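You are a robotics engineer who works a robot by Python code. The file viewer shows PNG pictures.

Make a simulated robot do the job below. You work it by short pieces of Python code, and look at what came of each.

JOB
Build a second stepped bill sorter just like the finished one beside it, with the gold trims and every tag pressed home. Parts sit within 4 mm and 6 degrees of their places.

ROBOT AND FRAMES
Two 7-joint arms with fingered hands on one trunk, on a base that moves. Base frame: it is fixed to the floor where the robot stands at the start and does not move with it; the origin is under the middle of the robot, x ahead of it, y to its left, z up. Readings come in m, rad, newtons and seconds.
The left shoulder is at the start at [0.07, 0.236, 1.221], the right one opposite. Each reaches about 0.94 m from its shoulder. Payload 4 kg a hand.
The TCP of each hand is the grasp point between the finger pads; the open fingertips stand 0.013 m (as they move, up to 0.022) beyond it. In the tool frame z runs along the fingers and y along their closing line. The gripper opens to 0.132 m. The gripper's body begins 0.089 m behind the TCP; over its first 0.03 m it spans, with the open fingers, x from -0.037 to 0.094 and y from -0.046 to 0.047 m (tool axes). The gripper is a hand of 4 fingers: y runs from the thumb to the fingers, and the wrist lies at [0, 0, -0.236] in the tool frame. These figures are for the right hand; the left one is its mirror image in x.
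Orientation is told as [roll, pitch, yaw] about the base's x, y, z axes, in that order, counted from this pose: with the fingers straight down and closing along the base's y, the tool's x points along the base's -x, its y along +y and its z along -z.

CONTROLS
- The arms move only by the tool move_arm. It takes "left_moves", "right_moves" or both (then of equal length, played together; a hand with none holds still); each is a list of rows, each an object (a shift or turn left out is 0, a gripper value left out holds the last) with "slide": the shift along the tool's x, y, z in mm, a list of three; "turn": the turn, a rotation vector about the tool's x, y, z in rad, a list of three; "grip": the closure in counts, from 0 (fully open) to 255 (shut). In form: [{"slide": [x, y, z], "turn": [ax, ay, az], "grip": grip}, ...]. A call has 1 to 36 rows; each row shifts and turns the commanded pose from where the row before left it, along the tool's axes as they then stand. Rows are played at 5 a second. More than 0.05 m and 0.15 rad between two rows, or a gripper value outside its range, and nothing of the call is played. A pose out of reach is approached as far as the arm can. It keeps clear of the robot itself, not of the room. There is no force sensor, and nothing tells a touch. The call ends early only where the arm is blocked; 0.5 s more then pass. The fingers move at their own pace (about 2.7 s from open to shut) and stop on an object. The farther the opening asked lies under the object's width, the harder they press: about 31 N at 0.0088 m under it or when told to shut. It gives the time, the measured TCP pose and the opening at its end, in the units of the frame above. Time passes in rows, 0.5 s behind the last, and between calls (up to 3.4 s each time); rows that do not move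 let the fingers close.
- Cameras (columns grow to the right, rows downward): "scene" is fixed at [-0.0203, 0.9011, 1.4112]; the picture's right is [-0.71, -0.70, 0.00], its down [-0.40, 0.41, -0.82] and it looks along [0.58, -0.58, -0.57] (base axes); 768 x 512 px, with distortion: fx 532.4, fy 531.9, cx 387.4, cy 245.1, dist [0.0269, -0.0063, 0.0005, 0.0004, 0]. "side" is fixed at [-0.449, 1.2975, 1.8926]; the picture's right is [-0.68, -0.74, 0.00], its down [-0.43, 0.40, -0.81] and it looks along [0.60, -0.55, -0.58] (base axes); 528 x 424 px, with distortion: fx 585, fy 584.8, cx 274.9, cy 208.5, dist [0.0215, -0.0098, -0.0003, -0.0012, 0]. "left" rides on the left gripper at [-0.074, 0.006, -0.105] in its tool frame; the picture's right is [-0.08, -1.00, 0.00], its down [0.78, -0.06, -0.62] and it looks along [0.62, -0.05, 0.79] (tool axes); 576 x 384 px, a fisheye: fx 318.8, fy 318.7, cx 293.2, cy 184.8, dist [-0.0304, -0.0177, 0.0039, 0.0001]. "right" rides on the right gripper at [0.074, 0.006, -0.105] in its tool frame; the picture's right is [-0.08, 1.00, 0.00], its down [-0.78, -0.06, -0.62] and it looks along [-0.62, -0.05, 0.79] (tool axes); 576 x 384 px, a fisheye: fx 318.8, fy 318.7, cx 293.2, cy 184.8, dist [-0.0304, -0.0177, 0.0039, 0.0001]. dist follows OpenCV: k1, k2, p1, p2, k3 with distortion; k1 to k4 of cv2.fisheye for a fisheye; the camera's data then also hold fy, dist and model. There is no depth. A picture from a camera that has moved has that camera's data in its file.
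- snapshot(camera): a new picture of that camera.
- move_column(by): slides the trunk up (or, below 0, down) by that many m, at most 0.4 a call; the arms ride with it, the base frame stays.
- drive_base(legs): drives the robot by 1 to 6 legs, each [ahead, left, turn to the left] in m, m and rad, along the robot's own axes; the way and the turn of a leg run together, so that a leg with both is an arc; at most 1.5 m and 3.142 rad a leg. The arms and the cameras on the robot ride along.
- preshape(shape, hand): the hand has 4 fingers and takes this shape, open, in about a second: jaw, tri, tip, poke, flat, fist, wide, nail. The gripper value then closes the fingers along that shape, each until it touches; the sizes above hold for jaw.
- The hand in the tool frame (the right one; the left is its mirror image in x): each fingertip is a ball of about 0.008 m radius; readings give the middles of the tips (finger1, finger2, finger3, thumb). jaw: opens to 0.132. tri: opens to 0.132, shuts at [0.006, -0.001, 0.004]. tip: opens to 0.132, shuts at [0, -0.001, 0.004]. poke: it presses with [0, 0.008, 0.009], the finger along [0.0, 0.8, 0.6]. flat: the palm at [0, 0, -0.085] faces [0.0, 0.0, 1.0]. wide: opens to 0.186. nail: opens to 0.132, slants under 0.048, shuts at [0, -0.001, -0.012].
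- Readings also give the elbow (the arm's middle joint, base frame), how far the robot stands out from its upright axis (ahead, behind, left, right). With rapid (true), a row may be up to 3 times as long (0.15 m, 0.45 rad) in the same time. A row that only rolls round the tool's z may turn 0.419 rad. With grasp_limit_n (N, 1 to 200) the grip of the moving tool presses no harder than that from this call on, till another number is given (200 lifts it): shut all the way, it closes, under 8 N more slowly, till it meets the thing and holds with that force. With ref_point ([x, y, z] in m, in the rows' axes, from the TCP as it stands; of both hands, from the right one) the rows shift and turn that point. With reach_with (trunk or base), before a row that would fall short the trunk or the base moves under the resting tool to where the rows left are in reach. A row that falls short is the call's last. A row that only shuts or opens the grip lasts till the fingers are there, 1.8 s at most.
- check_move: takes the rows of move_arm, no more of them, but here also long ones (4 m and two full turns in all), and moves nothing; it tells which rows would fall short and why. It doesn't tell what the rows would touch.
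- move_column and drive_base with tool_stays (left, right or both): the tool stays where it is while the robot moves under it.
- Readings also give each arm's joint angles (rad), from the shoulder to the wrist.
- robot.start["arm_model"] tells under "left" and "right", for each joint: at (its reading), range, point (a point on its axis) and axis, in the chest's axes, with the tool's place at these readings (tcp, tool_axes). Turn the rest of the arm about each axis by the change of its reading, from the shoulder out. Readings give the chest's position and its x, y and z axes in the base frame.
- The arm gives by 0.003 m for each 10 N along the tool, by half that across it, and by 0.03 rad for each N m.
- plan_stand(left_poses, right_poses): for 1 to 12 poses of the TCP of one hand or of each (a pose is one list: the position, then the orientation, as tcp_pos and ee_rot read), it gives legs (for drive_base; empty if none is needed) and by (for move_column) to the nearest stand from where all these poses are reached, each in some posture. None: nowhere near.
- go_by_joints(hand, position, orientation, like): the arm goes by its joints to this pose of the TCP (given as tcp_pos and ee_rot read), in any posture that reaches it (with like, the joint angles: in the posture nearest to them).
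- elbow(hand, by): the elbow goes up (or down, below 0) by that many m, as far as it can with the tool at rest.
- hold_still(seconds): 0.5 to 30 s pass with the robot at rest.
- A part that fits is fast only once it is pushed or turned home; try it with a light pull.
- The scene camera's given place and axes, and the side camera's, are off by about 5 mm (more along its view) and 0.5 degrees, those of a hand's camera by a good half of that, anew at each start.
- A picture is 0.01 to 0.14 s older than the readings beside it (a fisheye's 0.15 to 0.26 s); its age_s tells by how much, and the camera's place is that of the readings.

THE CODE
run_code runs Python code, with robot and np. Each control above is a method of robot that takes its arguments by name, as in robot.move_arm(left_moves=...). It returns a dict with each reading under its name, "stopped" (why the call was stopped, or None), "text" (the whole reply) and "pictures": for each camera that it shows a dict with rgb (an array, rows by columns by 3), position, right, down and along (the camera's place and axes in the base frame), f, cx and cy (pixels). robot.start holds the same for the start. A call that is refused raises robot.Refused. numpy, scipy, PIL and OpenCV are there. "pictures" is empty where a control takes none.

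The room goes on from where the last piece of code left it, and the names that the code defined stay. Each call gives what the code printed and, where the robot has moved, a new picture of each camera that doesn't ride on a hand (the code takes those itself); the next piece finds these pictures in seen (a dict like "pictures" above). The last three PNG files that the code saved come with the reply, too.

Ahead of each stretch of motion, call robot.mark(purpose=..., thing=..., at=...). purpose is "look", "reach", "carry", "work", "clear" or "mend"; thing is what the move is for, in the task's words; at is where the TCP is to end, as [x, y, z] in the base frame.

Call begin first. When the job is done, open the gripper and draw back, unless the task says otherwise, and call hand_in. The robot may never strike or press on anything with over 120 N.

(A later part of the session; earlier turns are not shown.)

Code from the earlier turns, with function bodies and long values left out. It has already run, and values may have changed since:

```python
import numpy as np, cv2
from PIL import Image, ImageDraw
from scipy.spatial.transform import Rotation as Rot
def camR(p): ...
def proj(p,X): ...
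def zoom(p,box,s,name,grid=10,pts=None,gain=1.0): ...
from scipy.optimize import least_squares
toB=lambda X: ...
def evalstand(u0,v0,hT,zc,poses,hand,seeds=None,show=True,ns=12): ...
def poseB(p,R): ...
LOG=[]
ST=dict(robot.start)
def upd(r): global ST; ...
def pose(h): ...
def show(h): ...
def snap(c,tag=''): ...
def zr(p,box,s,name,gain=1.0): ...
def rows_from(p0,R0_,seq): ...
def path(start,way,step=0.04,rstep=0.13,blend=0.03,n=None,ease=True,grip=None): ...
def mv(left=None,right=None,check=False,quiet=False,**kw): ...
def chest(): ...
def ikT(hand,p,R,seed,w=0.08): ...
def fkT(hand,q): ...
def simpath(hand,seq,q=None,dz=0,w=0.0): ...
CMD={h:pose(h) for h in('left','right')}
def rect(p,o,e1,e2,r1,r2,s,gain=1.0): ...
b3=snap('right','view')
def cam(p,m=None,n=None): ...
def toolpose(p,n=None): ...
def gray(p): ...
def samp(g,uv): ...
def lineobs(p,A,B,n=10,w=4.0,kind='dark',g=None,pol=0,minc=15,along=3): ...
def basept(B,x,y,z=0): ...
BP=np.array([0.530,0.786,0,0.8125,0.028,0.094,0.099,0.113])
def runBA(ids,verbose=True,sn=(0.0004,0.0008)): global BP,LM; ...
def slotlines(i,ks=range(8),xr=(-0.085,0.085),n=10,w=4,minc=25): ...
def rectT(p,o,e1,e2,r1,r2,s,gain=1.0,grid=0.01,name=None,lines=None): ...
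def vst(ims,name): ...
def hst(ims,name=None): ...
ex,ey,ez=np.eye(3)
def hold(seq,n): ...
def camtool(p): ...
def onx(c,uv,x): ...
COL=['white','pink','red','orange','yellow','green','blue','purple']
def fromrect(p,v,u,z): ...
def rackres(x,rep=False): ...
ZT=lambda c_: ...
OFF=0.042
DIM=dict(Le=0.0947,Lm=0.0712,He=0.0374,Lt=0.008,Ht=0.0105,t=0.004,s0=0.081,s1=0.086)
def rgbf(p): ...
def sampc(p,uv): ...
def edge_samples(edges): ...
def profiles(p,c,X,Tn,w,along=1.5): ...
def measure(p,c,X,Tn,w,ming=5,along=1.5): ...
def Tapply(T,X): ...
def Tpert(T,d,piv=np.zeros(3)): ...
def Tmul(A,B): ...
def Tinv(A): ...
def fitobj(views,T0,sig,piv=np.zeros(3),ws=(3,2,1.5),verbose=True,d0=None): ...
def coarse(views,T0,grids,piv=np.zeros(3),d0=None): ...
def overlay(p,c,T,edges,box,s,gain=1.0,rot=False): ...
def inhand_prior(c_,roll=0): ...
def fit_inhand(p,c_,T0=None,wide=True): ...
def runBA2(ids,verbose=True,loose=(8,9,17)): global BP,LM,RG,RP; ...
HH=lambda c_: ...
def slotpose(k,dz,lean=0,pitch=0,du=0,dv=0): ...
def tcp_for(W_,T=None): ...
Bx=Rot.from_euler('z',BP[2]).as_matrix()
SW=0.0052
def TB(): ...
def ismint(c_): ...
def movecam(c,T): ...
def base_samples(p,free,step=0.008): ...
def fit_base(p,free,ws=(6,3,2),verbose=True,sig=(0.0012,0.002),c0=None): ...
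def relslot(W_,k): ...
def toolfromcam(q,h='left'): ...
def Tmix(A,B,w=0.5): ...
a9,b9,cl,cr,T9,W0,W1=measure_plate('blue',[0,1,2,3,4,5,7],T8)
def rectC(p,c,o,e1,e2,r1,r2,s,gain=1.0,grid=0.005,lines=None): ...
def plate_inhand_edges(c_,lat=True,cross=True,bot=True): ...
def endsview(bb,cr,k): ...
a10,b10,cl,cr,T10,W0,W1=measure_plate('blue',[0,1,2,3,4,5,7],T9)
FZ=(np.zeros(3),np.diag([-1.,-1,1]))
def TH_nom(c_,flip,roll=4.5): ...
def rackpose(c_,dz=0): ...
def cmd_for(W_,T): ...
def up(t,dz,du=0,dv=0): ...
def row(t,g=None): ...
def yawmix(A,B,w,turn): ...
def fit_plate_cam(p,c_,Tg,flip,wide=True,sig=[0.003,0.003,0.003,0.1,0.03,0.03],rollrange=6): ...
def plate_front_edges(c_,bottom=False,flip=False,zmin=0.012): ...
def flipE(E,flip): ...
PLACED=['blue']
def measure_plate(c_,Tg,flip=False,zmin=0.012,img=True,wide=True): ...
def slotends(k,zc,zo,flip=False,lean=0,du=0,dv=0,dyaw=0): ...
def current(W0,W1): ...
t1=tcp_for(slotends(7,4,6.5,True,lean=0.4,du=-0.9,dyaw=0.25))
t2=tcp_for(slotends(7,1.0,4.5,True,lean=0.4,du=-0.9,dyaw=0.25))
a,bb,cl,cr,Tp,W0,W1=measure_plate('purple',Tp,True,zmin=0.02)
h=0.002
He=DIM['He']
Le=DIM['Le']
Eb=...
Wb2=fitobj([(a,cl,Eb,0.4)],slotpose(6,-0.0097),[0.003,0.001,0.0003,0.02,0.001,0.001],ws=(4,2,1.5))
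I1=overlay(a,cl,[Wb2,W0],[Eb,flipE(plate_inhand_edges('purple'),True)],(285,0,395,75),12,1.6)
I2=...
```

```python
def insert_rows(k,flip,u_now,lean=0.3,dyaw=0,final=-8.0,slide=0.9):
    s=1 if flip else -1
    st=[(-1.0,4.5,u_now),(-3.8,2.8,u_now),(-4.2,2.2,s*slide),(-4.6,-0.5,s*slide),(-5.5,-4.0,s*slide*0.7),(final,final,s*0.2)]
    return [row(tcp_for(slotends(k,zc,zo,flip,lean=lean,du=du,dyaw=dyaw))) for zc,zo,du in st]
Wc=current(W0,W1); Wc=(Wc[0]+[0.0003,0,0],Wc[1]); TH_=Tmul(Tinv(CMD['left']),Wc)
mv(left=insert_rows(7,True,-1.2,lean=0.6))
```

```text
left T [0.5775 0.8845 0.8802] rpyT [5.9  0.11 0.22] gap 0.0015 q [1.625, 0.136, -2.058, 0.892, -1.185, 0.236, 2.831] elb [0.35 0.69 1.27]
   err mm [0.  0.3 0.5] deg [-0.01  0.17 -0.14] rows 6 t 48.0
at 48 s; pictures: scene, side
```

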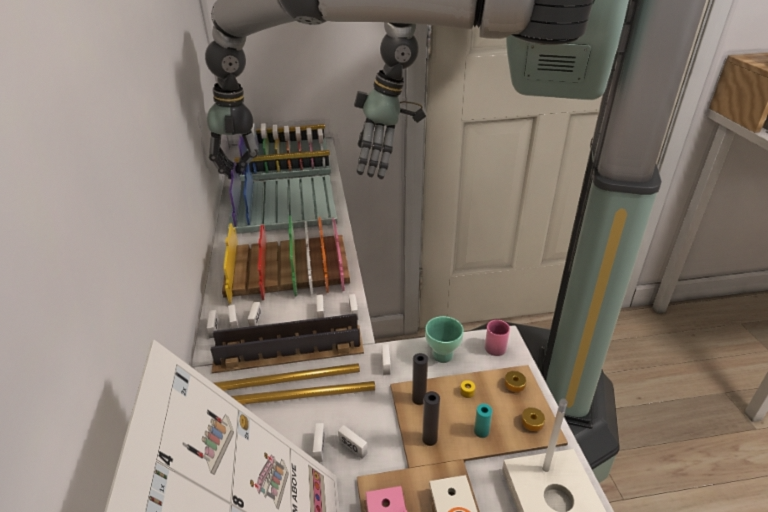

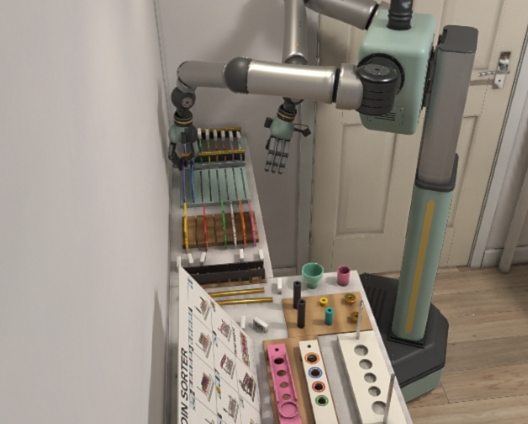

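```python
USEBOT=False
a,bb,cl,cr,Tp,W0,W1=measure_plate('purple',Tp,True,zmin=0.028)
```

```text
base in pic 42 d [-0.86 -2.21 -4.58 -3.64 -0.5   2.97] {0: (208, -0.03, 0.45), 1: (19, 0.18, 0.71), 3: (14, 0.02, 0.19)}
 base in pic 43 d [ 0.01  0.21  0.26  0.15 -0.06 -0.17] {2: (59, -0.03, 0.22), 3: (2, 0.01, 0.01)}
 pic 42 edge res [-0.9, -0.0, -0.2, -0.4, 0.2, 0.2, 0.2, 0.5, 0.0, -0.2, -0.0, 0.4, -0.1] rms 0.46
 d [0.05 0.06 0.35] [-0.08 -0.07  0.2 ] sd [0.13 0.03 0.21] [0.13 0.17 0.06]
 in hand: origin [44.7 -7.1 72. ] rot [ 5.23 -0.05 -0.75]
 plate vs slot 7 : near end [ 1.46 -0.15 -3.48] far end [ 1.45 -0.09 -4.61] rot [0.57 0.34 0.02]
 tool seen - cmd [ 3.55 -1.05  2.65]  read - cmd [-0.56 -2.01  0.02]
 pic 42 edge res [-1.1, -0.2, -0.2, -0.4, 0.3, 0.2, 0.2, 0.5] rms 0.56
 pic 43 edge res [-0.0, 0.2, 0.3, -0.0, -0.1, -0.4, -0.1, 0.0, 0.8] rms 0.27
 d [-1.63 -0.28 -3.34] [-0.25  0.08  0.08] sd [0.18 0.23 0.16] [0.16 0.17 0.08]
 plate vs slot 7 : near end [-0.2  -0.54 -6.68] far end [-0.2  -0.19 -8.07] rot [0.32 0.42 0.1 ]
at 48 s; pictures: z1.png
```

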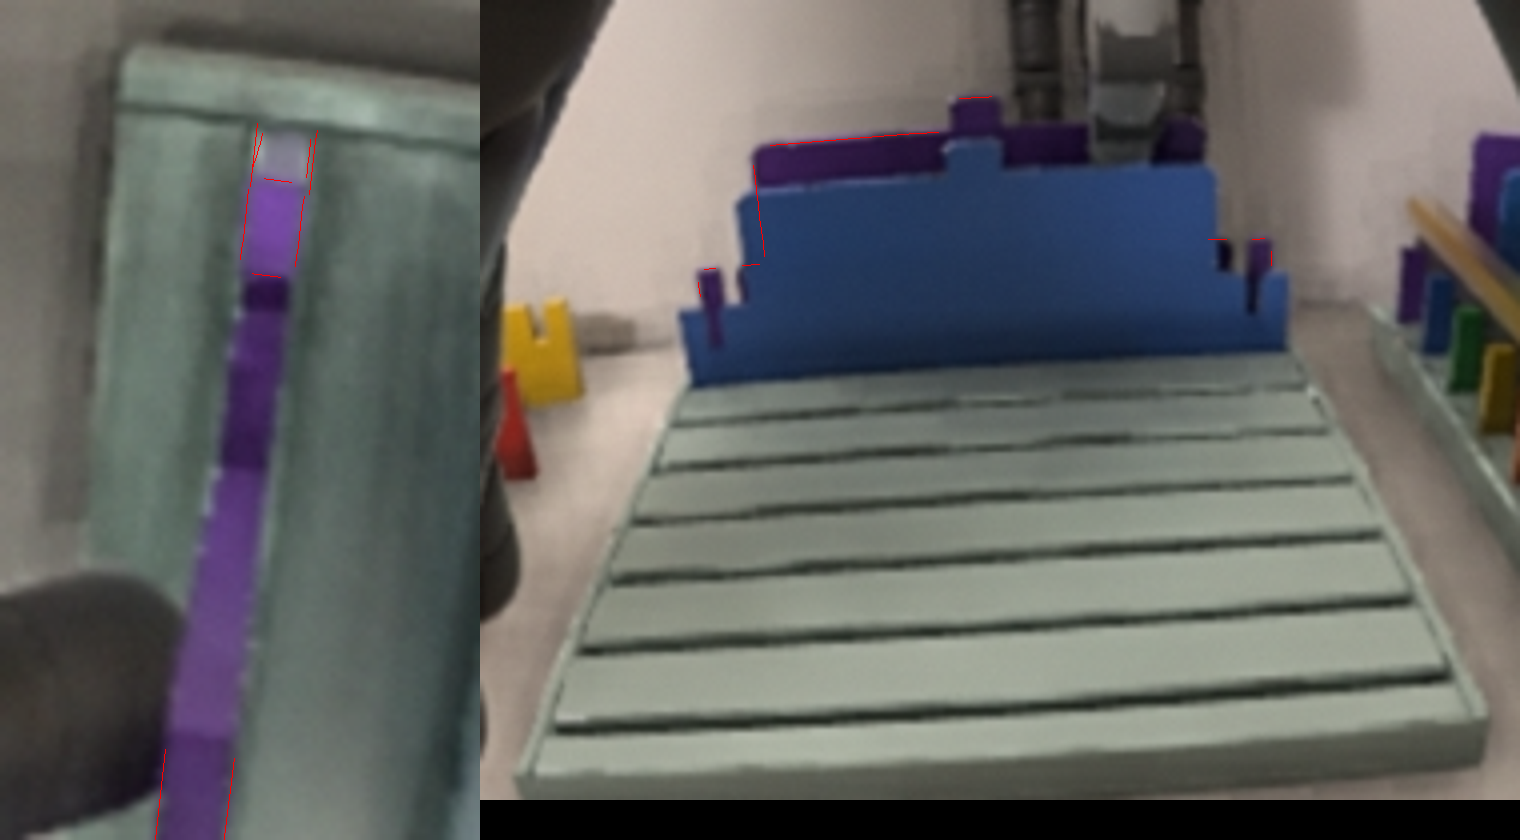

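```python
t=CMD['left']; t=up(t,-0.0025)
mv(left=[row(t),row(t,237)],quiet=True)
robot.mark(purpose='clear',thing='purple divider',at=list(toB(up(t,0.04)[0])))
mv(left=[row(up(t,0.008)),row(up(t,0.026,dv=-0.001)),row(up(t,0.040,du=-0.012,dv=-0.003))],quiet=True)
PLACED.append('purple')
def check_placed(c_,zmin=0.026):
    k=COL.index(c_); used=[COL.index(x) for x in PLACED]
    bb=snap('right',c_+' released'); cr=fit_base(bb,[j for j in range(8) if j<min(used)],ws=(3,2),c0=cam(b3)|{'rgb':bb['rgb']},sig=(0.0005,0.001),verbose=False)
    E=plate_front_edges(c_,False,False,zmin)[:8]+[((-0.066,0.002,HH(c_)),(-0.012,0.002,HH(c_)),10)]
    Wb=fitobj([(bb,cr,E,0.4)],slotpose(k,-0.0095),[0.002,0.0003,0.003,0.01,0.02,0.002],ws=(3,2,1.5),verbose=False); relslot(Wb,k); return bb
TN=TH_nom('yellow',True,5.0); G=cmd_for(rackpose('yellow'),TN); G=up(G,0,du=0.0003,dv=-0.0004)
robot.mark(purpose='reach',thing='yellow divider',at=list(toB(G[0])))
seq=path(CMD['left'],[up(G,0.05,du=0.03,dv=-0.002),up(G,0.02)],step=0.04,blend=0.02,grip=235)+[row(up(G,0.009)),row(up(G,0.002)),row(G)]
seq[0][2]=None
mv(left=seq)
bb=check_placed('purple')
a=snap('left','yellow pregrasp'); hst([zoom(a,(120,0,460,384),2,'z1.png',grid=50),Image.fromarray(bb['rgb']).crop((170,110,450,340)).resize((840,690),Image.LANCZOS).rotate(180)],'z1.png')
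```

```text
left T [0.3374 0.8808 0.8628] rpyT [ 4.98  0.06 -0.24] gap 0.0093 q [1.691, 0.806, -2.068, 1.496, -1.129, 0.031, 2.704] elb [0.12 0.7  1.29]
   err mm [-1.2 -0.  -0.6] deg [-0.01  0.06  0.18] rows 10 t 53.9
 plate vs slot 7 : near end [  0.03  -0.05 -10.04] far end [  0.03  -0.06 -10.06] rot [-0.35  0.   -0.  ]
at 54 s; pictures: scene, side, z1.png
```

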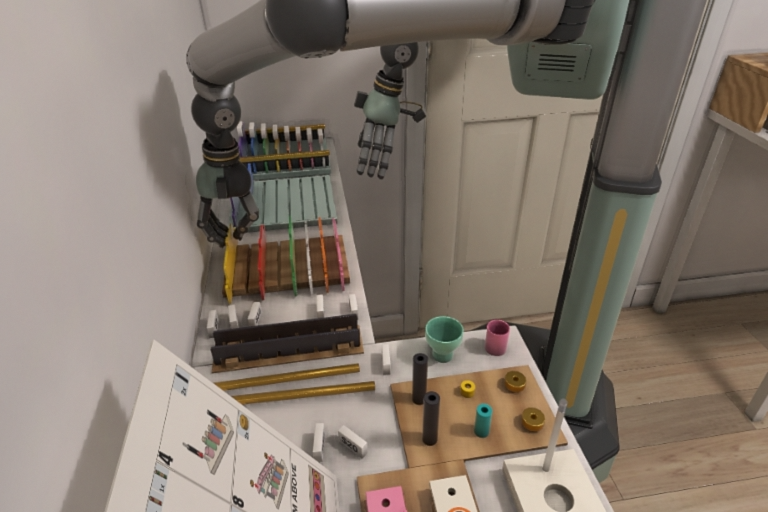

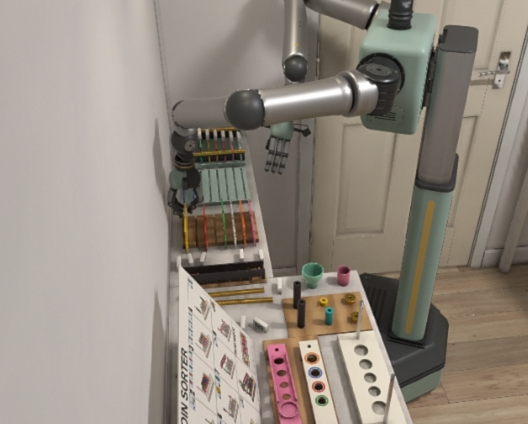

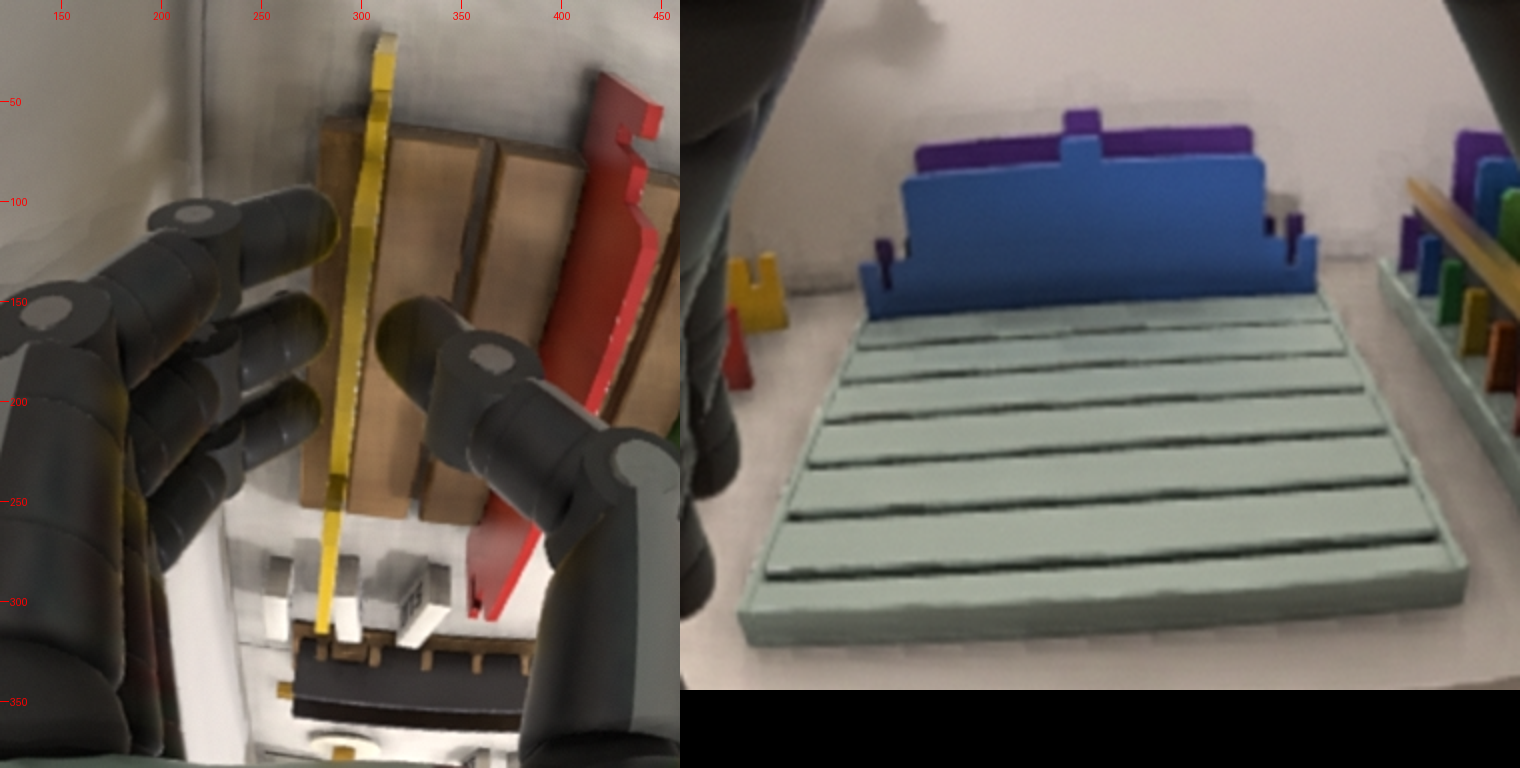

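```python
def TH_held(c_,flip,roll=5.0,yaw=-0.5,dx=0.0):
    T=inhand_prior(c_,roll); T=(T[0]+[dx,0.0002,0],T[1]); T=Tpert(T,np.array([0,0,0,0,0,np.radians(yaw)]),np.array([-OFF,0,0]))
    return Tmul(T,FZ) if flip else T
mv(left=[row(G,255)],grasp_limit_n=20,quiet=True); print(ST['left_finger_gap'])
TN=TH_held('yellow',True,5.2,-0.7,0.001)
robot.mark(purpose='carry',thing='yellow divider',at=list(toB(cmd_for(slotpose(4,-0.0097),TN)[0])))
hov=cmd_for(slotends(4,6.5,8.5,True,du=-1),TN)
w1=up(G,0.078); w2=(np.array([G[0][0]+0.03,0.822,w1[0][2]+0.002]),hov[1]); w3=up(hov,0.058,du=-0.13,dv=0.001)
seq=[row(up(G,0.005)),row(up(G,0.018))]+path(up(G,0.018),[w1,w2,w3,up(hov,0.016,du=-0.008)],step=0.035,blend=0.015,ease=False)+[row(up(hov,0.004)),row(hov),row(hov)]
mv(left=seq)
```

```text
0.0017
left T [0.5745 0.8006 0.8795] rpyT [4.98 0.74 0.28] gap 0.0019 q [1.52, 0.272, -1.752, 1.241, -1.368, -0.075, 2.993] elb [0.31 0.7  1.25]
   err mm [-1.4  0.5  0.3] deg [-0.22  0.14  0.19] rows 15 t 59.0
at 59 s; pictures: scene, side
```

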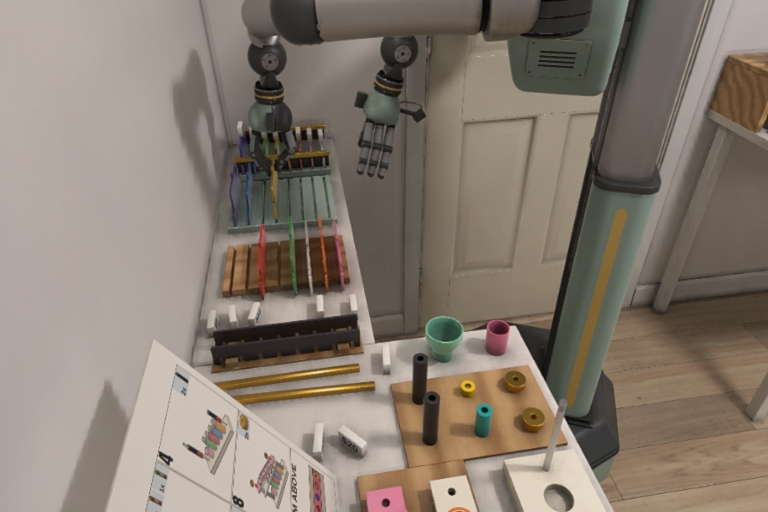

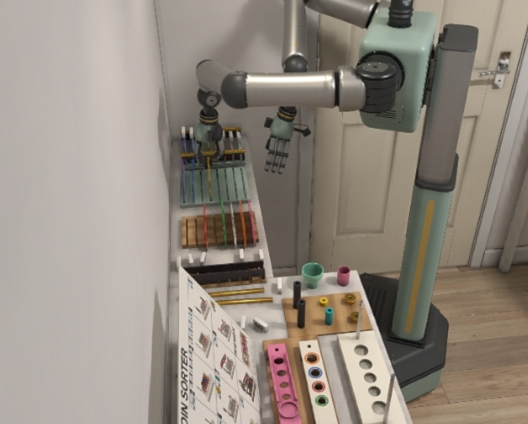

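```python
USEBOT=True
a,bb,cl,cr,Tp,W0,W1=measure_plate('yellow',TN,True)
```

```text
base in pic 46 d [-0.51 -0.16  0.13  3.54  0.44  2.47] {0: (123, -0.17, 0.59), 1: (16, 0.16, 0.12)}
 base in pic 47 d [ 0.01  0.18  0.02 -0.17  0.01  0.01] {2: (4, 0.04, 0.11)}
 pic 46 edge res [-0.4, 0.1, -0.1, -0.5, 0.4, -0.2, 0.1, 0.4, -0.1, 0.0, -0.5, 0.1, 0.3, -0.3] rms 0.4
 d [-1.32  0.63  1.98] [ 0.69  0.77 -0.27] sd [0.1  0.03 0.21] [0.19 0.15 0.06]
 in hand: origin [41.  -6.2 56.5] rot [ 5.89  0.81 -0.93]
 plate vs slot 4 : near end [-0.7  -1.53  8.35] far end [-0.71 -2.11  8.9 ] rot [-1.03 -0.17 -0.18]
 tool seen - cmd [-1.38 -1.21  0.01]  read - cmd [-1.75 -1.73  0.43]
 pic 46 edge res [0.5, -0.2, -0.1, -0.5, -0.2, -0.1, 0.2, 0.2] rms 0.41
 pic 47 edge res [-0.1, -0.0, None, -0.5, -0.0, -0.2, -0.1, -0.3, 0.8] rms 0.49
 d [ 2.21 -0.54 -0.13] [-0.48  0.93  0.09] sd [0.2  0.23 0.12] [0.2  0.14 0.07]
 plate vs slot 4 : near end [ 1.51 -2.19  9.77] far end [ 1.5  -2.55  7.25] rot [-1.51  0.77 -0.1 ]
at 59 s; pictures: z1.png
```

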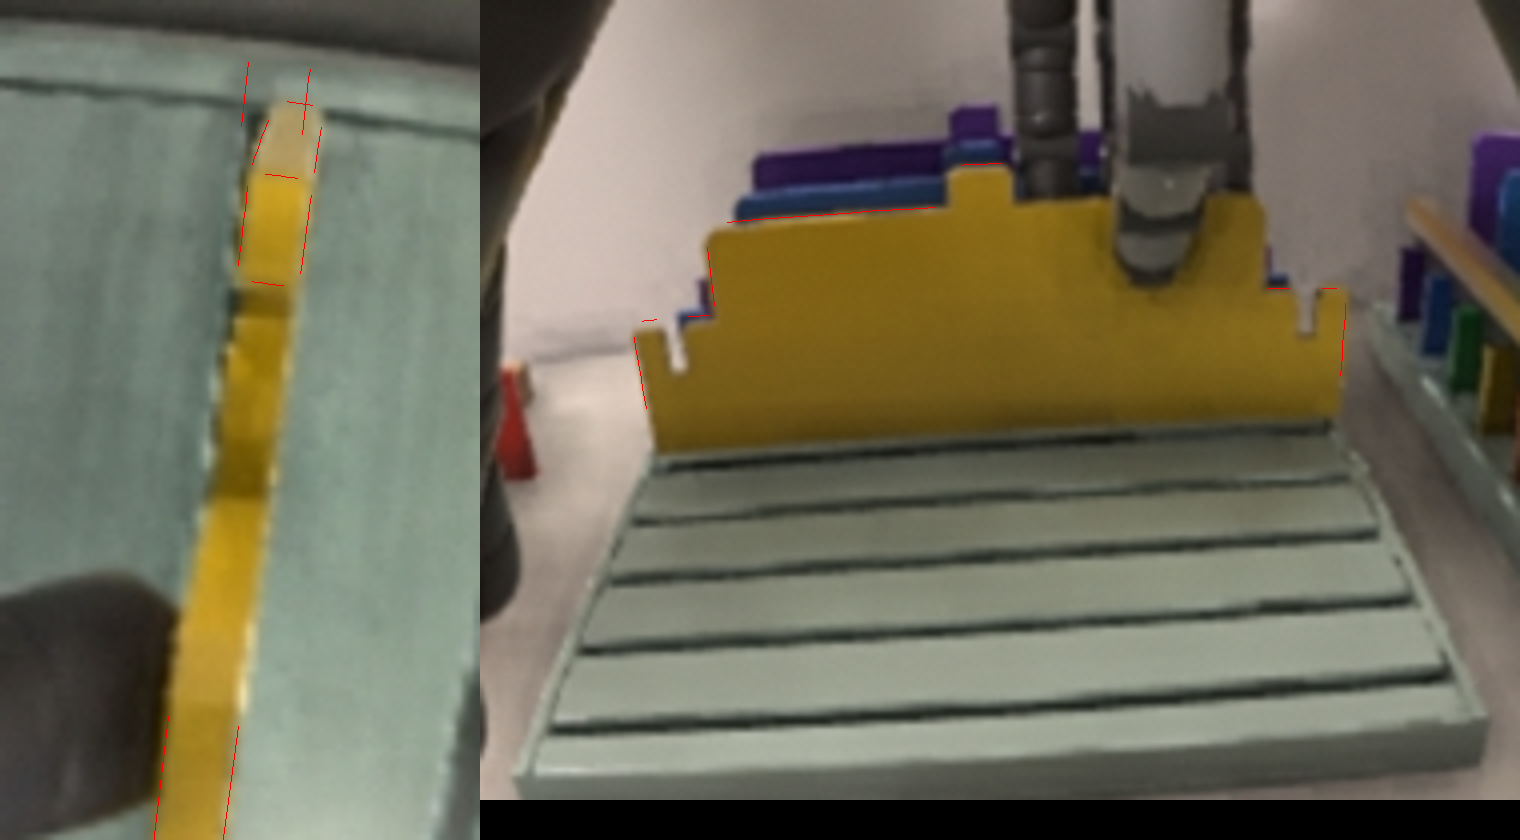

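```python
def chroma(c_): 
    c_=np.asarray(c_,float)+12; return c_/np.linalg.norm(c_,axis=-1,keepdims=True)
MINT=[None]
def ismint(c_): return (np.linalg.norm(chroma(c_)-MINT[0],axis=-1)<0.06)&(c_[...,1]>60)
_fit_base=fit_base
DCAM={False:np.array([-0.8,1.2,1.7,2.4,-5,-0.3])/1000,True:np.array([0,-2.8,-3.6,0,-0.7,2.9])/1000}
def shiftcam(c,d):
    q=dict(c); R=camR(c); q['position']=c['position']+d[:3]@R; q['right'],q['down'],q['along']=Rot.from_rotvec(d[3:]).as_matrix().T@R; return q
def fit_base(p,free,ws=(6,3,2),verbose=True,sig=(0.0012,0.002),c0=None,flip=None):
    c=cam(p) if c0 is None else c0
    if flip is not None: c=shiftcam(c,DCAM[flip]*0.8)
    X=basept(BP,*np.meshgrid(np.linspace(-0.085,0.085,12),(np.arange(8)-4)*BP[4]+0.002)).reshape(-1,3); uv=proj(c,X)
    H,W=p['rgb'].shape[:2]; uv=uv[(uv[:,0]>0)&(uv[:,0]<W)&(uv[:,1]>0)&(uv[:,1]<H)]; col=sampc(p,uv); ch=chroma(col)
    good=(np.linalg.norm(ch-chroma([160,180,165]),axis=1)<0.09)&(col[:,1]>100); MINT[0]=np.median(ch[good],0)
    return _fit_base(p,free,ws,verbose,sig,c)
def measure(p,c,X,Tn,w,ming=5,along=1.5,ref=None):
    uv,nn,xs,d,ok=profiles(p,c,X,Tn,w,along); off=np.zeros(len(X)); gs=np.zeros(len(X))
    if ref is not None:
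        ctr,col=ref; sg=np.sign(((proj(c,X+0.001*ctr)-uv)*nn).sum(1))
    for j in range(len(X)):
        dd=d[j]*np.exp(-0.5*(xs/(w*1.0))**2); pk=[i for i in range(4,len(xs)-4) if d[j,i]>=d[j,i-1] and d[j,i]>=d[j,i+1]]
        if ref is not None and pk:
            ci=sampc(p,uv[j]+nn[j]*(xs[pk]+2.2*sg[j])[:,None]); co=sampc(p,uv[j]+nn[j]*(xs[pk]-2.2*sg[j])[:,None])
            di=np.linalg.norm(chroma(ci)-col,axis=1); do=np.linalg.norm(chroma(co)-col,axis=1)
            pk=[i for i,x,y in zip(pk,di,do) if x<0.16 and (y>x+0.05 or WHITE[0])]
        if not pk: ok[j]=False; continue
        i=max(pk,key=lambda i:dd[i]); gs[j]=d[j,i]
        ww=np.maximum(d[j,i-4:i+5]-0.6*d[j,i],0); off[j]=ww@xs[i-4:i+5]/max(ww.sum(),1e-9)
    return uv+nn*off[:,None],nn,ok&(gs>ming),gs
WHITE=[False]
def fitobj(views,T0,sig,piv=np.zeros(3),ws=(3,2,1.5),verbose=True,d0=None):
    """views: (picture, camera, edges, pixel sigma[, inner point of the face whose outline these edges are])"""
    S_=[edge_samples(v[2]) for v in views]; d=np.zeros(6) if d0 is None else np.array(d0,float); sig=np.array(sig,float)
    for w in ws:
        T=Tpert(T0,d,piv); M=[]
        for v,s in zip(views,S_):
            ref=None
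            if len(v)>4:
                inn=np.array(v[4]); dirs=inn-s[0]; dirs[:,1]=0; dirs-=s[1]*(dirs*s[1]).sum(1)[:,None]; dirs/=np.linalg.norm(dirs,axis=1)[:,None]
                ref=(dirs@T[1].T,chroma(sampc(v[0],proj(v[1],Tapply(T,inn[None])))[0]))
            M.append(measure(v[0],v[1],Tapply(T,s[0]),s[1]@T[1].T,w,ref=ref))
        def res(d):
            T=Tpert(T0,d,piv)
            return np.concatenate([(((proj(v[1],Tapply(T,s[0]))-m[0])*m[1]).sum(1)/v[3])[m[2]] for v,s,m in zip(views,S_,M)]+[d/sig])
        sol=least_squares(res,d,loss='cauchy',f_scale=1.5 if w<3 else 4,x_scale=sig); d=sol.x
    T=Tpert(T0,d,piv); sd=np.sqrt(np.diag(np.linalg.inv(sol.jac.T@sol.jac)))
    if verbose:
        for v,s,m in zip(views,S_,M):
            e=((proj(v[1],Tapply(T,s[0]))-m[0])*m[1]).sum(1)
            print(' pic',v[0]['id'],'res',[round(float(e[m[2]&(s[2]==j)].mean()),1) if (m[2]&(s[2]==j)).any() else None for j in range(len(v[2]))],'rms',round(float(np.sqrt(np.mean(e[m[2]]**2))),2))
    return T
def measure_plate(c_,Tg,flip=False,zmin=0.012,img=True,wide=True,pics=None,inner=(0,-0.002,0.022)):
    k=COL.index(c_); used=[COL.index(x) for x in PLACED]+[k]; free=[j for j in range(8) if j not in used]
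    a,bb=pics or (snap('left',c_+' hover'),snap('right',c_+' hover'))
    cl=fit_base(a,free,flip=flip); fr=[j for j in free if j<min(used)]
    cr=fit_base(bb,fr,ws=(3,2),c0=cam(b3)|{'rgb':bb['rgb']},sig=(0.0004,0.0007)) if fr else cam(b3)|{'rgb':bb['rgb']}
    T=fit_plate_cam(a,c_,Tg,flip,wide)
    W0=Tmul(toolfromcam(cl),T); relslot(W0,k); print(' tool seen - cmd',np.round((toolfromcam(cl)[0]-CMD['left'][0])*1000,2))
    EF=plate_front_edges(c_,False,flip,zmin); EI=flipE(plate_inhand_edges(c_,True,False),flip)
    W1=fitobj([(a,cl,EI,0.5),(bb,cr,EF,0.4,inner)],W0,[0.002,0.003,0.002,0.05,0.02,0.03],ws=(4,2,1.5)); relslot(W1,k)
    if img:
        f=-1 if flip else 1
        hst([overlay(a,cl,[W0,TB()],[flipE(plate_inhand_edges(c_),flip),[((-0.096*f,(k-3.5)*BP[4]+s*SW/2,0),(-0.09*f,(k-3.5)*BP[4]+s*SW/2,0),1) for s in(-1,1)]],(270,0,350,140),6,1.4),overlay(bb,cr,W1,EF,(180,130,440,330),4,rot=True)],'z1.png')
    return a,bb,cl,cr,T,W0,W1
a,bb,cl,cr,Tp,W0,W1=measure_plate('yellow',TN,True,pics=(a,bb))
```

```text
base in pic 46 d [-0.12 -1.1   0.28  4.96  0.93  0.99] {0: (124, -0.18, 0.63), 1: (15, 0.12, 0.22), 3: (21, -0.05, 0.21)}
 base in pic 47 d [-0.38  0.19  0.93 -0.01 -0.37  0.11] {2: (48, 0.03, 0.19), 3: (17, 0.05, 0.19)}
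 pic 46 res [-0.4, 0.1, -0.1, -0.5, 0.4, -0.2, 0.1, 0.4, -0.1, 0.0, -0.5, 0.1, 0.3, -0.3] rms 0.4
 in hand: origin [41.  -6.2 56.5] rot [ 5.89  0.81 -0.93]
 plate vs slot 4 : near end [ 3.73 -1.43  8.18] far end [ 3.72 -2.17  8.99] rot [-1.05 -0.24 -0.23]
 tool seen - cmd [ 2.97 -1.26  0.02]
 pic 46 res [-0.7, 0.0, -0.1, -0.5, 0.4, -0.1, 0.2, 0.3] rms 0.43
 pic 47 res [-0.0, 1.1, None, -0.2, -0.0, -0.3, -0.1, -0.2, 0.8] rms 0.45
 plate vs slot 4 : near end [ 2.22 -1.5   9.19] far end [ 2.21 -2.18  6.94] rot [-1.1   0.68 -0.2 ]
at 59 s; pictures: z1.png
```

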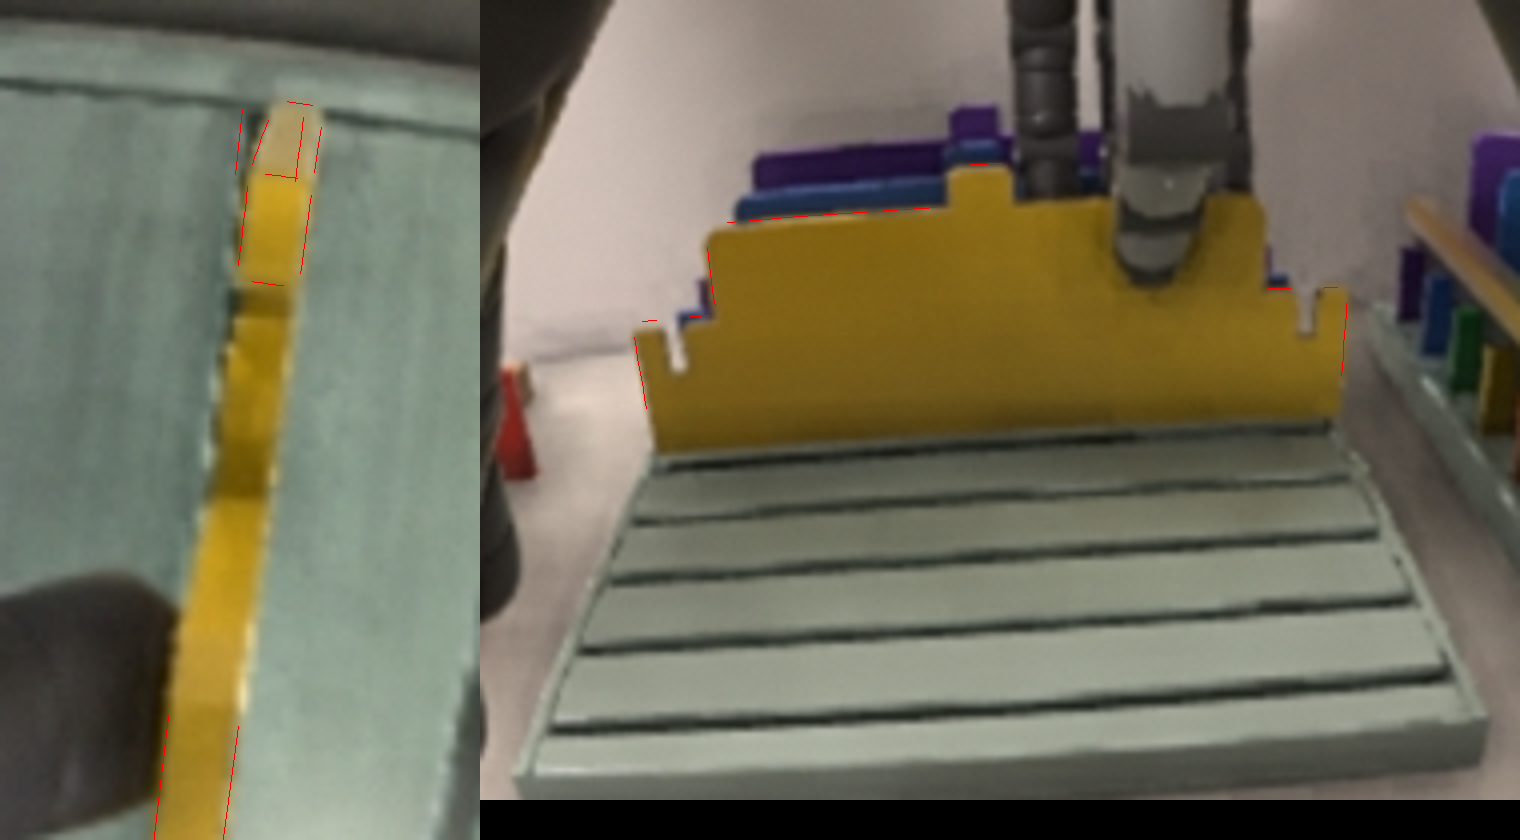

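```python
for p,Wg in((b9,slotends(6,-10.4,-1.0,du=0.9)),(b10,slotends(6,-3.9,-3.5,du=-0.7)),(LOG[35],slotends(6,-9.8,-9.8))):
    cr_=fit_base(p,[0,1,2,3,4,5],ws=(3,2),c0=cam(b3)|{'rgb':p['rgb']},sig=(0.0004,0.0007))
    relslot(fitobj([(p,cr_,plate_front_edges('blue'),0.4,(0,-0.002,0.03))],Wg,[0.002,0.0002,0.003,0.005,0.02,0.001],verbose=False),6)
```

```text
base in pic 30 d [ 0.21  0.27  0.26 -0.17  0.06 -0.07] {2: (72, 0.02, 0.17), 3: (22, -0.01, 0.16)}
 plate vs slot 6 : near end [  1.27  -0.18 -10.44] far end [ 1.05 -0.15 -1.27] rot [ 0.1  -2.77  0.01]
 base in pic 32 d [-0.36  0.29  0.7  -0.09 -0.51  0.07] {2: (72, 0.01, 0.18), 3: (23, 0.04, 0.14)}
 plate vs slot 6 : near end [-0.08 -0.26 -3.94] far end [-0.08 -0.24 -3.9 ] rot [ 0.14 -0.01  0.01]
 base in pic 35 d [ 0.05  0.2   0.5  -0.12 -0.07  0.07] {2: (72, 0.01, 0.17), 3: (23, 0.04, 0.11)}
 plate vs slot 6 : near end [  0.03  -0.13 -10.14] far end [ 0.03 -0.11 -9.69] rot [ 0.05 -0.14  0.  ]
at 59 s; pictures: none, as the robot has not moved
```

```python
UC=0.3
TH_=Tmul(Tinv(CMD['left']),current(W0,W1))
t1=tcp_for(slotends(4,4,7,True,du=UC-1.0)); t2=tcp_for(slotends(4,0.8,4.8,True,du=UC-1.0))
mv(left=[row(t1),row(t2),row(t2)])
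```

```text
left T [0.5727 0.8017 0.8713] rpyT [6.07 1.55 0.16] gap 0.0019 q [1.511, 0.269, -1.763, 1.248, -1.365, -0.099, 3.004] elb [0.31 0.7  1.25]
   err mm [-0.9  0.7 -2.2] deg [-0.22  0.28 -0.14] rows 3 t 59.9
at 60 s; pictures: scene, side
```

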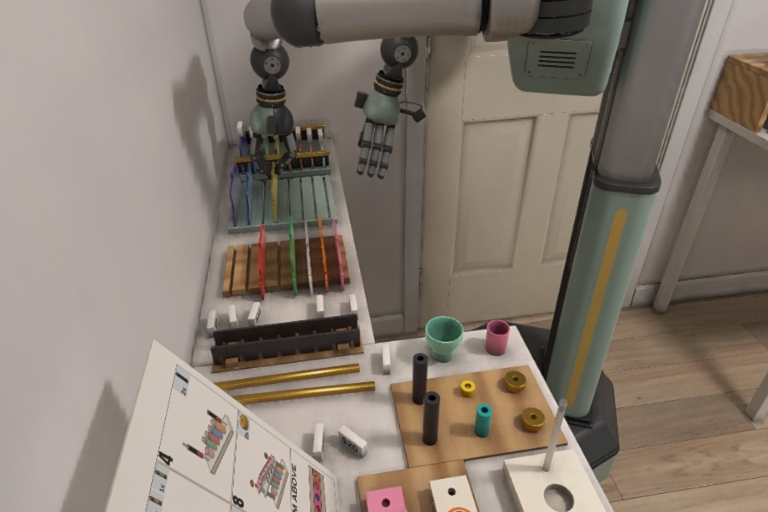

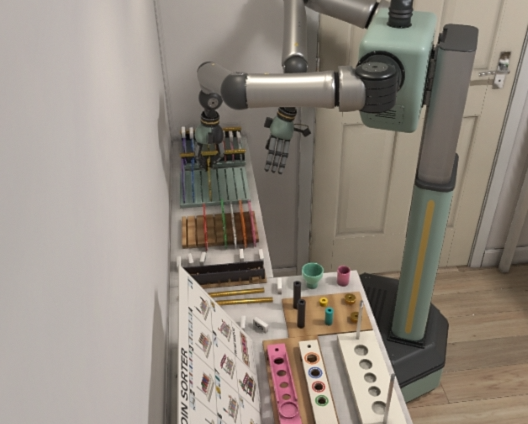

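```python
a,bb,cl,cr,Tp,W0,W1=measure_plate('yellow',Tp,True)
```

```text
base in pic 48 d [-0.96  1.78  1.38 12.51  3.95  0.27] {0: (126, -0.29, 0.63), 1: (15, -0.02, 0.24), 3: (25, -0.02, 0.25)}
 base in pic 49 d [-0.15  0.17  0.88 -0.   -0.26  0.14] {2: (48, 0.01, 0.19), 3: (16, -0.0, 0.16)}
 pic 48 res [-0.6, -0.5, -0.1, -0.4, 0.2, 0.2, 0.4, 0.4, -0.0, 0.2, -1.0, 0.2, 0.5, -0.3] rms 0.48
 in hand: origin [41.  -6.2 56.5] rot [ 5.89  0.81 -0.93]
 plate vs slot 4 : near end [-0.45  0.5   2.84] far end [-0.45 -0.06  3.1 ] rot [-0.01 -0.08 -0.17]
 tool seen - cmd [ 1.22 -1.1   0.01]
 pic 48 res [-0.9, -0.7, -0.3, -0.4, 0.4, 0.3, 0.4, 0.4] rms 0.52
 pic 49 res [0.0, 1.0, None, -0.3, -0.1, -1.0, -0.2, -0.6, 0.8] rms 0.54
 plate vs slot 4 : near end [-1.92  0.52  3.47] far end [-1.95  0.04 -0.08] rot [ 0.04  1.08 -0.15]
at 60 s; pictures: z1.png
```

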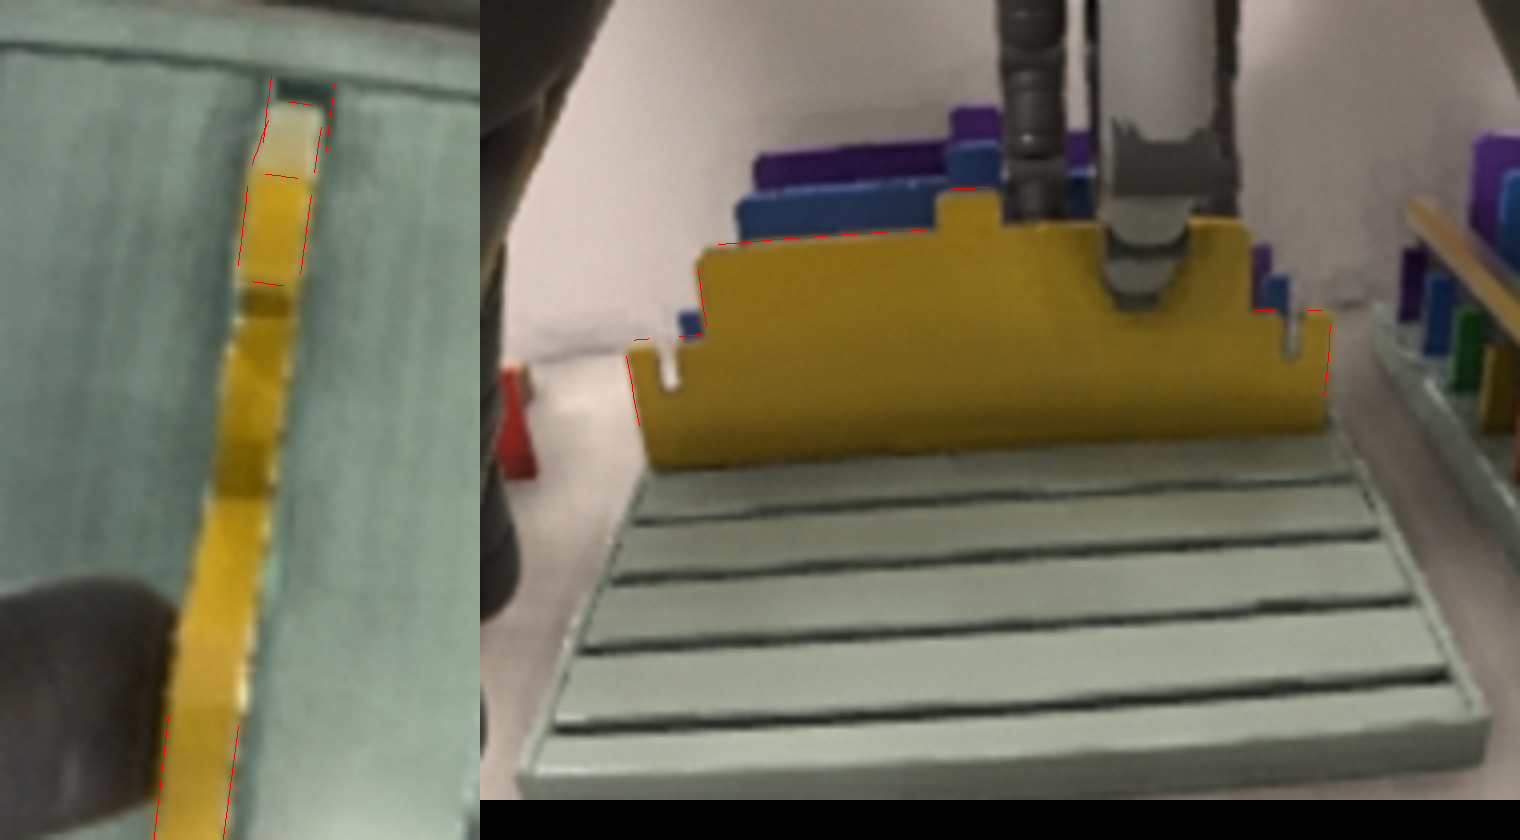

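```python
def insert_rows(k,flip,u_now,lean=0.0,dyaw=0,final=-8.0,slide=1.2):
    s=1 if flip else -1
    st=[(-1.5,4.5,u_now),(-4.0,3.0,u_now*0.6+0.4*UC),(-4.2,2.4,UC+s*slide),(-4.6,-0.5,UC+s*slide),(-5.5,-4.0,UC+s*slide*0.8),(final,final,UC+s*0.4)]
    return [row(tcp_for(slotends(k,zc,zo,flip,lean=lean,du=du,dyaw=dyaw))) for zc,zo,du in st]
TH_=Tmul(Tinv(CMD['left']),current(W0,W1))
mv(left=insert_rows(4,True,-1.5,slide=1.4,dyaw=-0.1))
```

```text
left T [0.5739 0.8008 0.8639] rpyT [6.13 0.69 0.45] gap 0.0016 q [1.496, 0.269, -1.763, 1.241, -1.344, -0.112, 2.998] elb [0.31 0.7  1.24]
   err mm [-1.5 -0.1 -0.6] deg [-0.13  0.31  0.08] rows 6 t 61.4
at 61 s; pictures: scene, side
```

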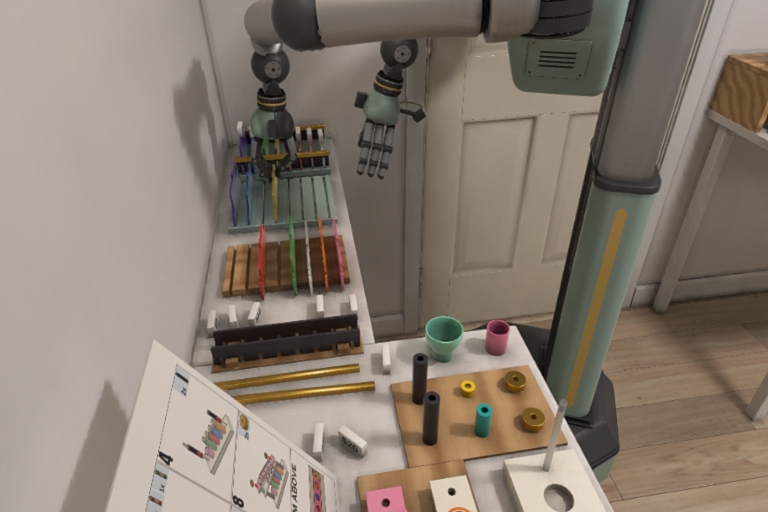

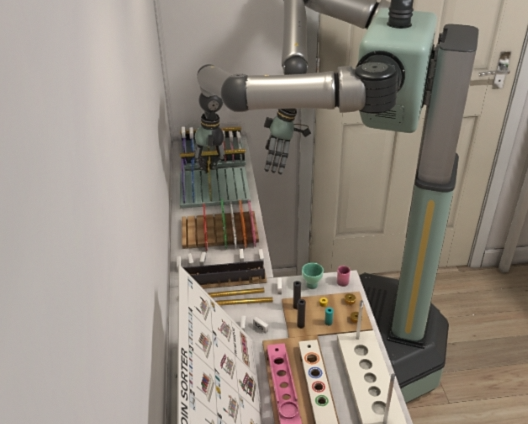

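```python
USEBOT=False
a,bb,cl,cr,Tp,W0,W1=measure_plate('yellow',Tp,True,zmin=0.014)
```

```text
base in pic 50 d [ 1.05 -0.11 -0.    0.52 -0.57  2.44] {0: (116, -0.06, 0.65), 1: (15, 0.12, 0.22), 3: (23, -0.02, 0.17)}
 base in pic 51 d [0.13 0.15 1.26 0.01 0.02 0.13] {2: (48, 0.01, 0.18), 3: (17, -0.04, 0.19)}
 pic 50 res [-0.5, -0.2, 0.1, -0.2, 0.3, 0.2, -0.0, 0.2, -0.4, 0.2, -0.0, 0.5, -0.2] rms 0.34
 in hand: origin [41.2 -5.5 55.8] rot [ 5.23  0.37 -0.82]
 plate vs slot 4 : near end [ 1.8  -0.11 -3.95] far end [ 1.8  -0.46 -5.26] rot [ 0.77  0.4  -0.11]
 tool seen - cmd [ 2.05 -2.27  0.7 ]
 pic 50 res [-0.8, -0.2, -0.0, -0.3, 0.3, 0.2, 0.1, 0.2] rms 0.38
 pic 51 res [-0.0, 1.2, 1.4, -0.1, -0.1, -0.6, -0.1, -0.0, 1.2] rms 0.66
 plate vs slot 4 : near end [ 0.28 -0.21 -4.19] far end [ 0.25 -0.46 -7.54] rot [ 0.69  1.01 -0.08]
at 61 s; pictures: z1.png
```

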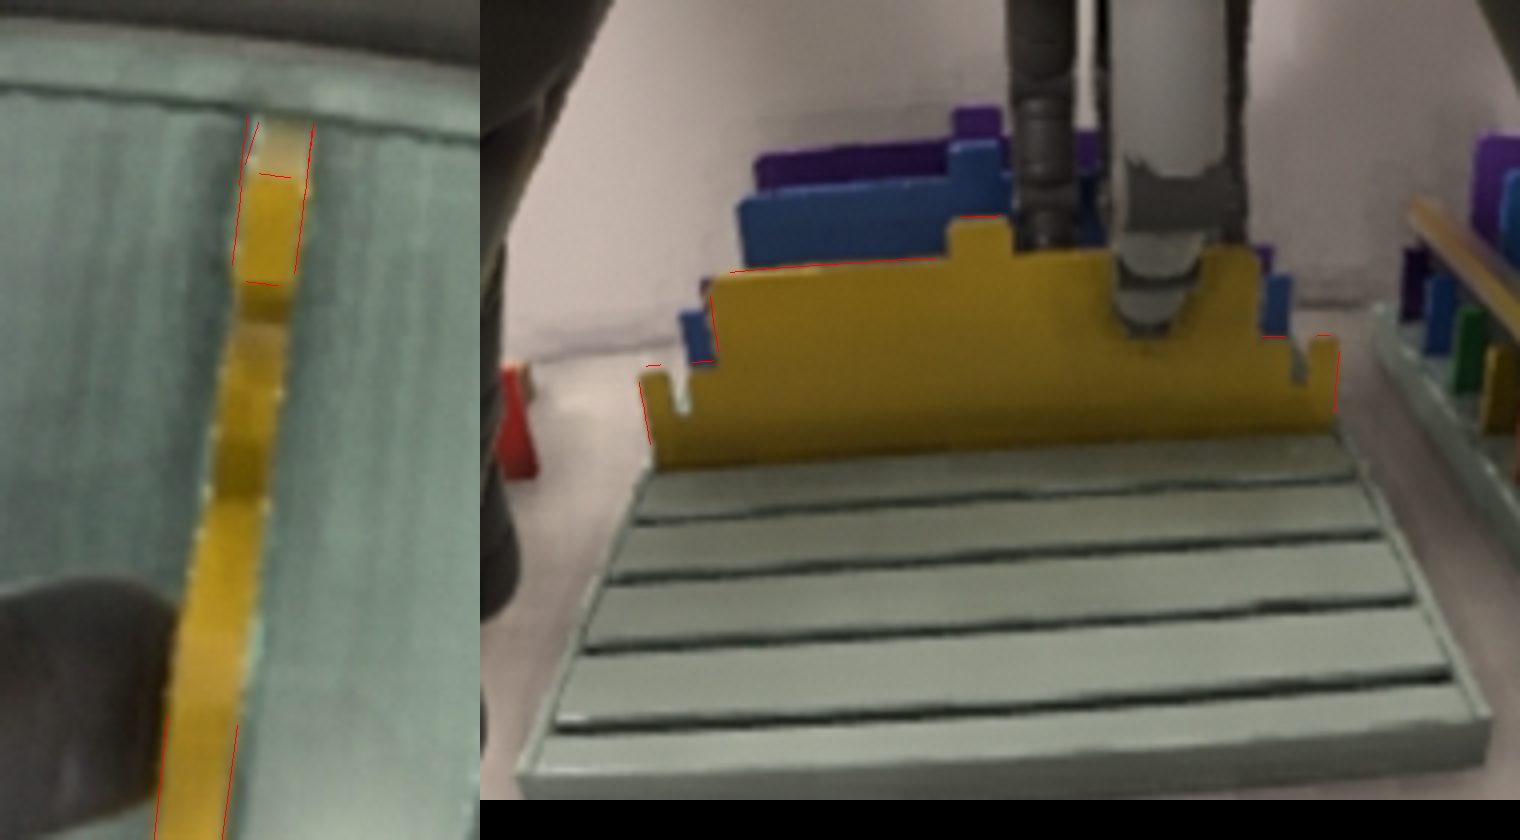

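```python
t=up(CMD['left'],-0.0022)
mv(left=[row(t),row(t,236)],quiet=True)
robot.mark(purpose='clear',thing='yellow divider',at=list(toB(up(t,0.05)[0])))
mv(left=[row(up(t,0.008)),row(up(t,0.028)),row(up(t,0.050,du=-0.008))],quiet=True)
PLACED.append('yellow')
DEPTH=0.0015
def inhand_prior(c_,roll=0):
    R=np.diag([1.,-1,-1]); T=(np.array([OFF,-0.001,HH(c_)-DEPTH]),R)
    return Tpert(T,np.array([0,0,0,np.radians(roll),0,0]),np.array([-OFF,0,HH(c_)-DEPTH-0.004]))
def check_placed(c_,zmin=0.014):
    k=COL.index(c_); used=[COL.index(x) for x in PLACED]; fr=[j for j in range(8) if j<min(used)]
    bb=snap('right',c_+' released'); c0=cam(b3)|{'rgb':bb['rgb']}
    cr=fit_base(bb,fr,ws=(3,2),c0=c0,sig=(0.0004,0.0007),verbose=False) if fr else c0
    E=plate_front_edges(c_,False,False,zmin)[:8]+[((-0.066,0.002,HH(c_)),(-0.012,0.002,HH(c_)),10)]
    Wb=fitobj([(bb,cr,E,0.4)],slotpose(k,-0.0095),[0.002,0.0003,0.003,0.01,0.02,0.002],ws=(3,2,1.5),verbose=False); relslot(Wb,k); return bb
TN=TH_nom('green',False,5.0); G=cmd_for(rackpose('green'),TN)
robot.mark(purpose='reach',thing='green divider',at=list(toB(G[0])))
p0,Rr=CMD['left']; ab=up(G,0.042)
way=[(p0+(ab[0]-p0)*w+[0,0,0.008*np.sin(np.pi*w)],yawmix(Rr,G[1],w,-180)) for w in(0.25,0.5,0.75,1.0)]
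seq=path(CMD['left'],way,rstep=0.145,blend=0.0)+[row(up(G,0.024)),row(up(G,0.010)),row(up(G,0.002)),row(G)]
mv(left=seq)
bb=check_placed('yellow')
def pre(a,bb): hst([Image.fromarray(a['rgb']).crop((120,0,460,384)).resize((680,768),Image.LANCZOS),Image.fromarray(bb['rgb']).crop((170,110,450,340)).resize((840,690),Image.LANCZOS).rotate(180)],'z1.png')
a=snap('left','green pregrasp'); pre(a,bb)
```

```text
left T [0.2536 0.7669 0.872 ] rpyT [  5.16  -0.23 179.56] gap 0.0105 q [1.817, 1.084, -2.183, 1.845, -1.197, 0.086, -0.41] elb [0.03 0.66 1.3 ]
   err mm [-0.7 -2.   2. ] deg [-0.15  0.23 -0.02] rows 27 t 70.2
 plate vs slot 4 : near end [ 0.4  -0.39 -8.05] far end [ 0.4  -0.38 -8.11] rot [0.09 0.02 0.  ]
at 70 s; pictures: scene, side, z1.png
```

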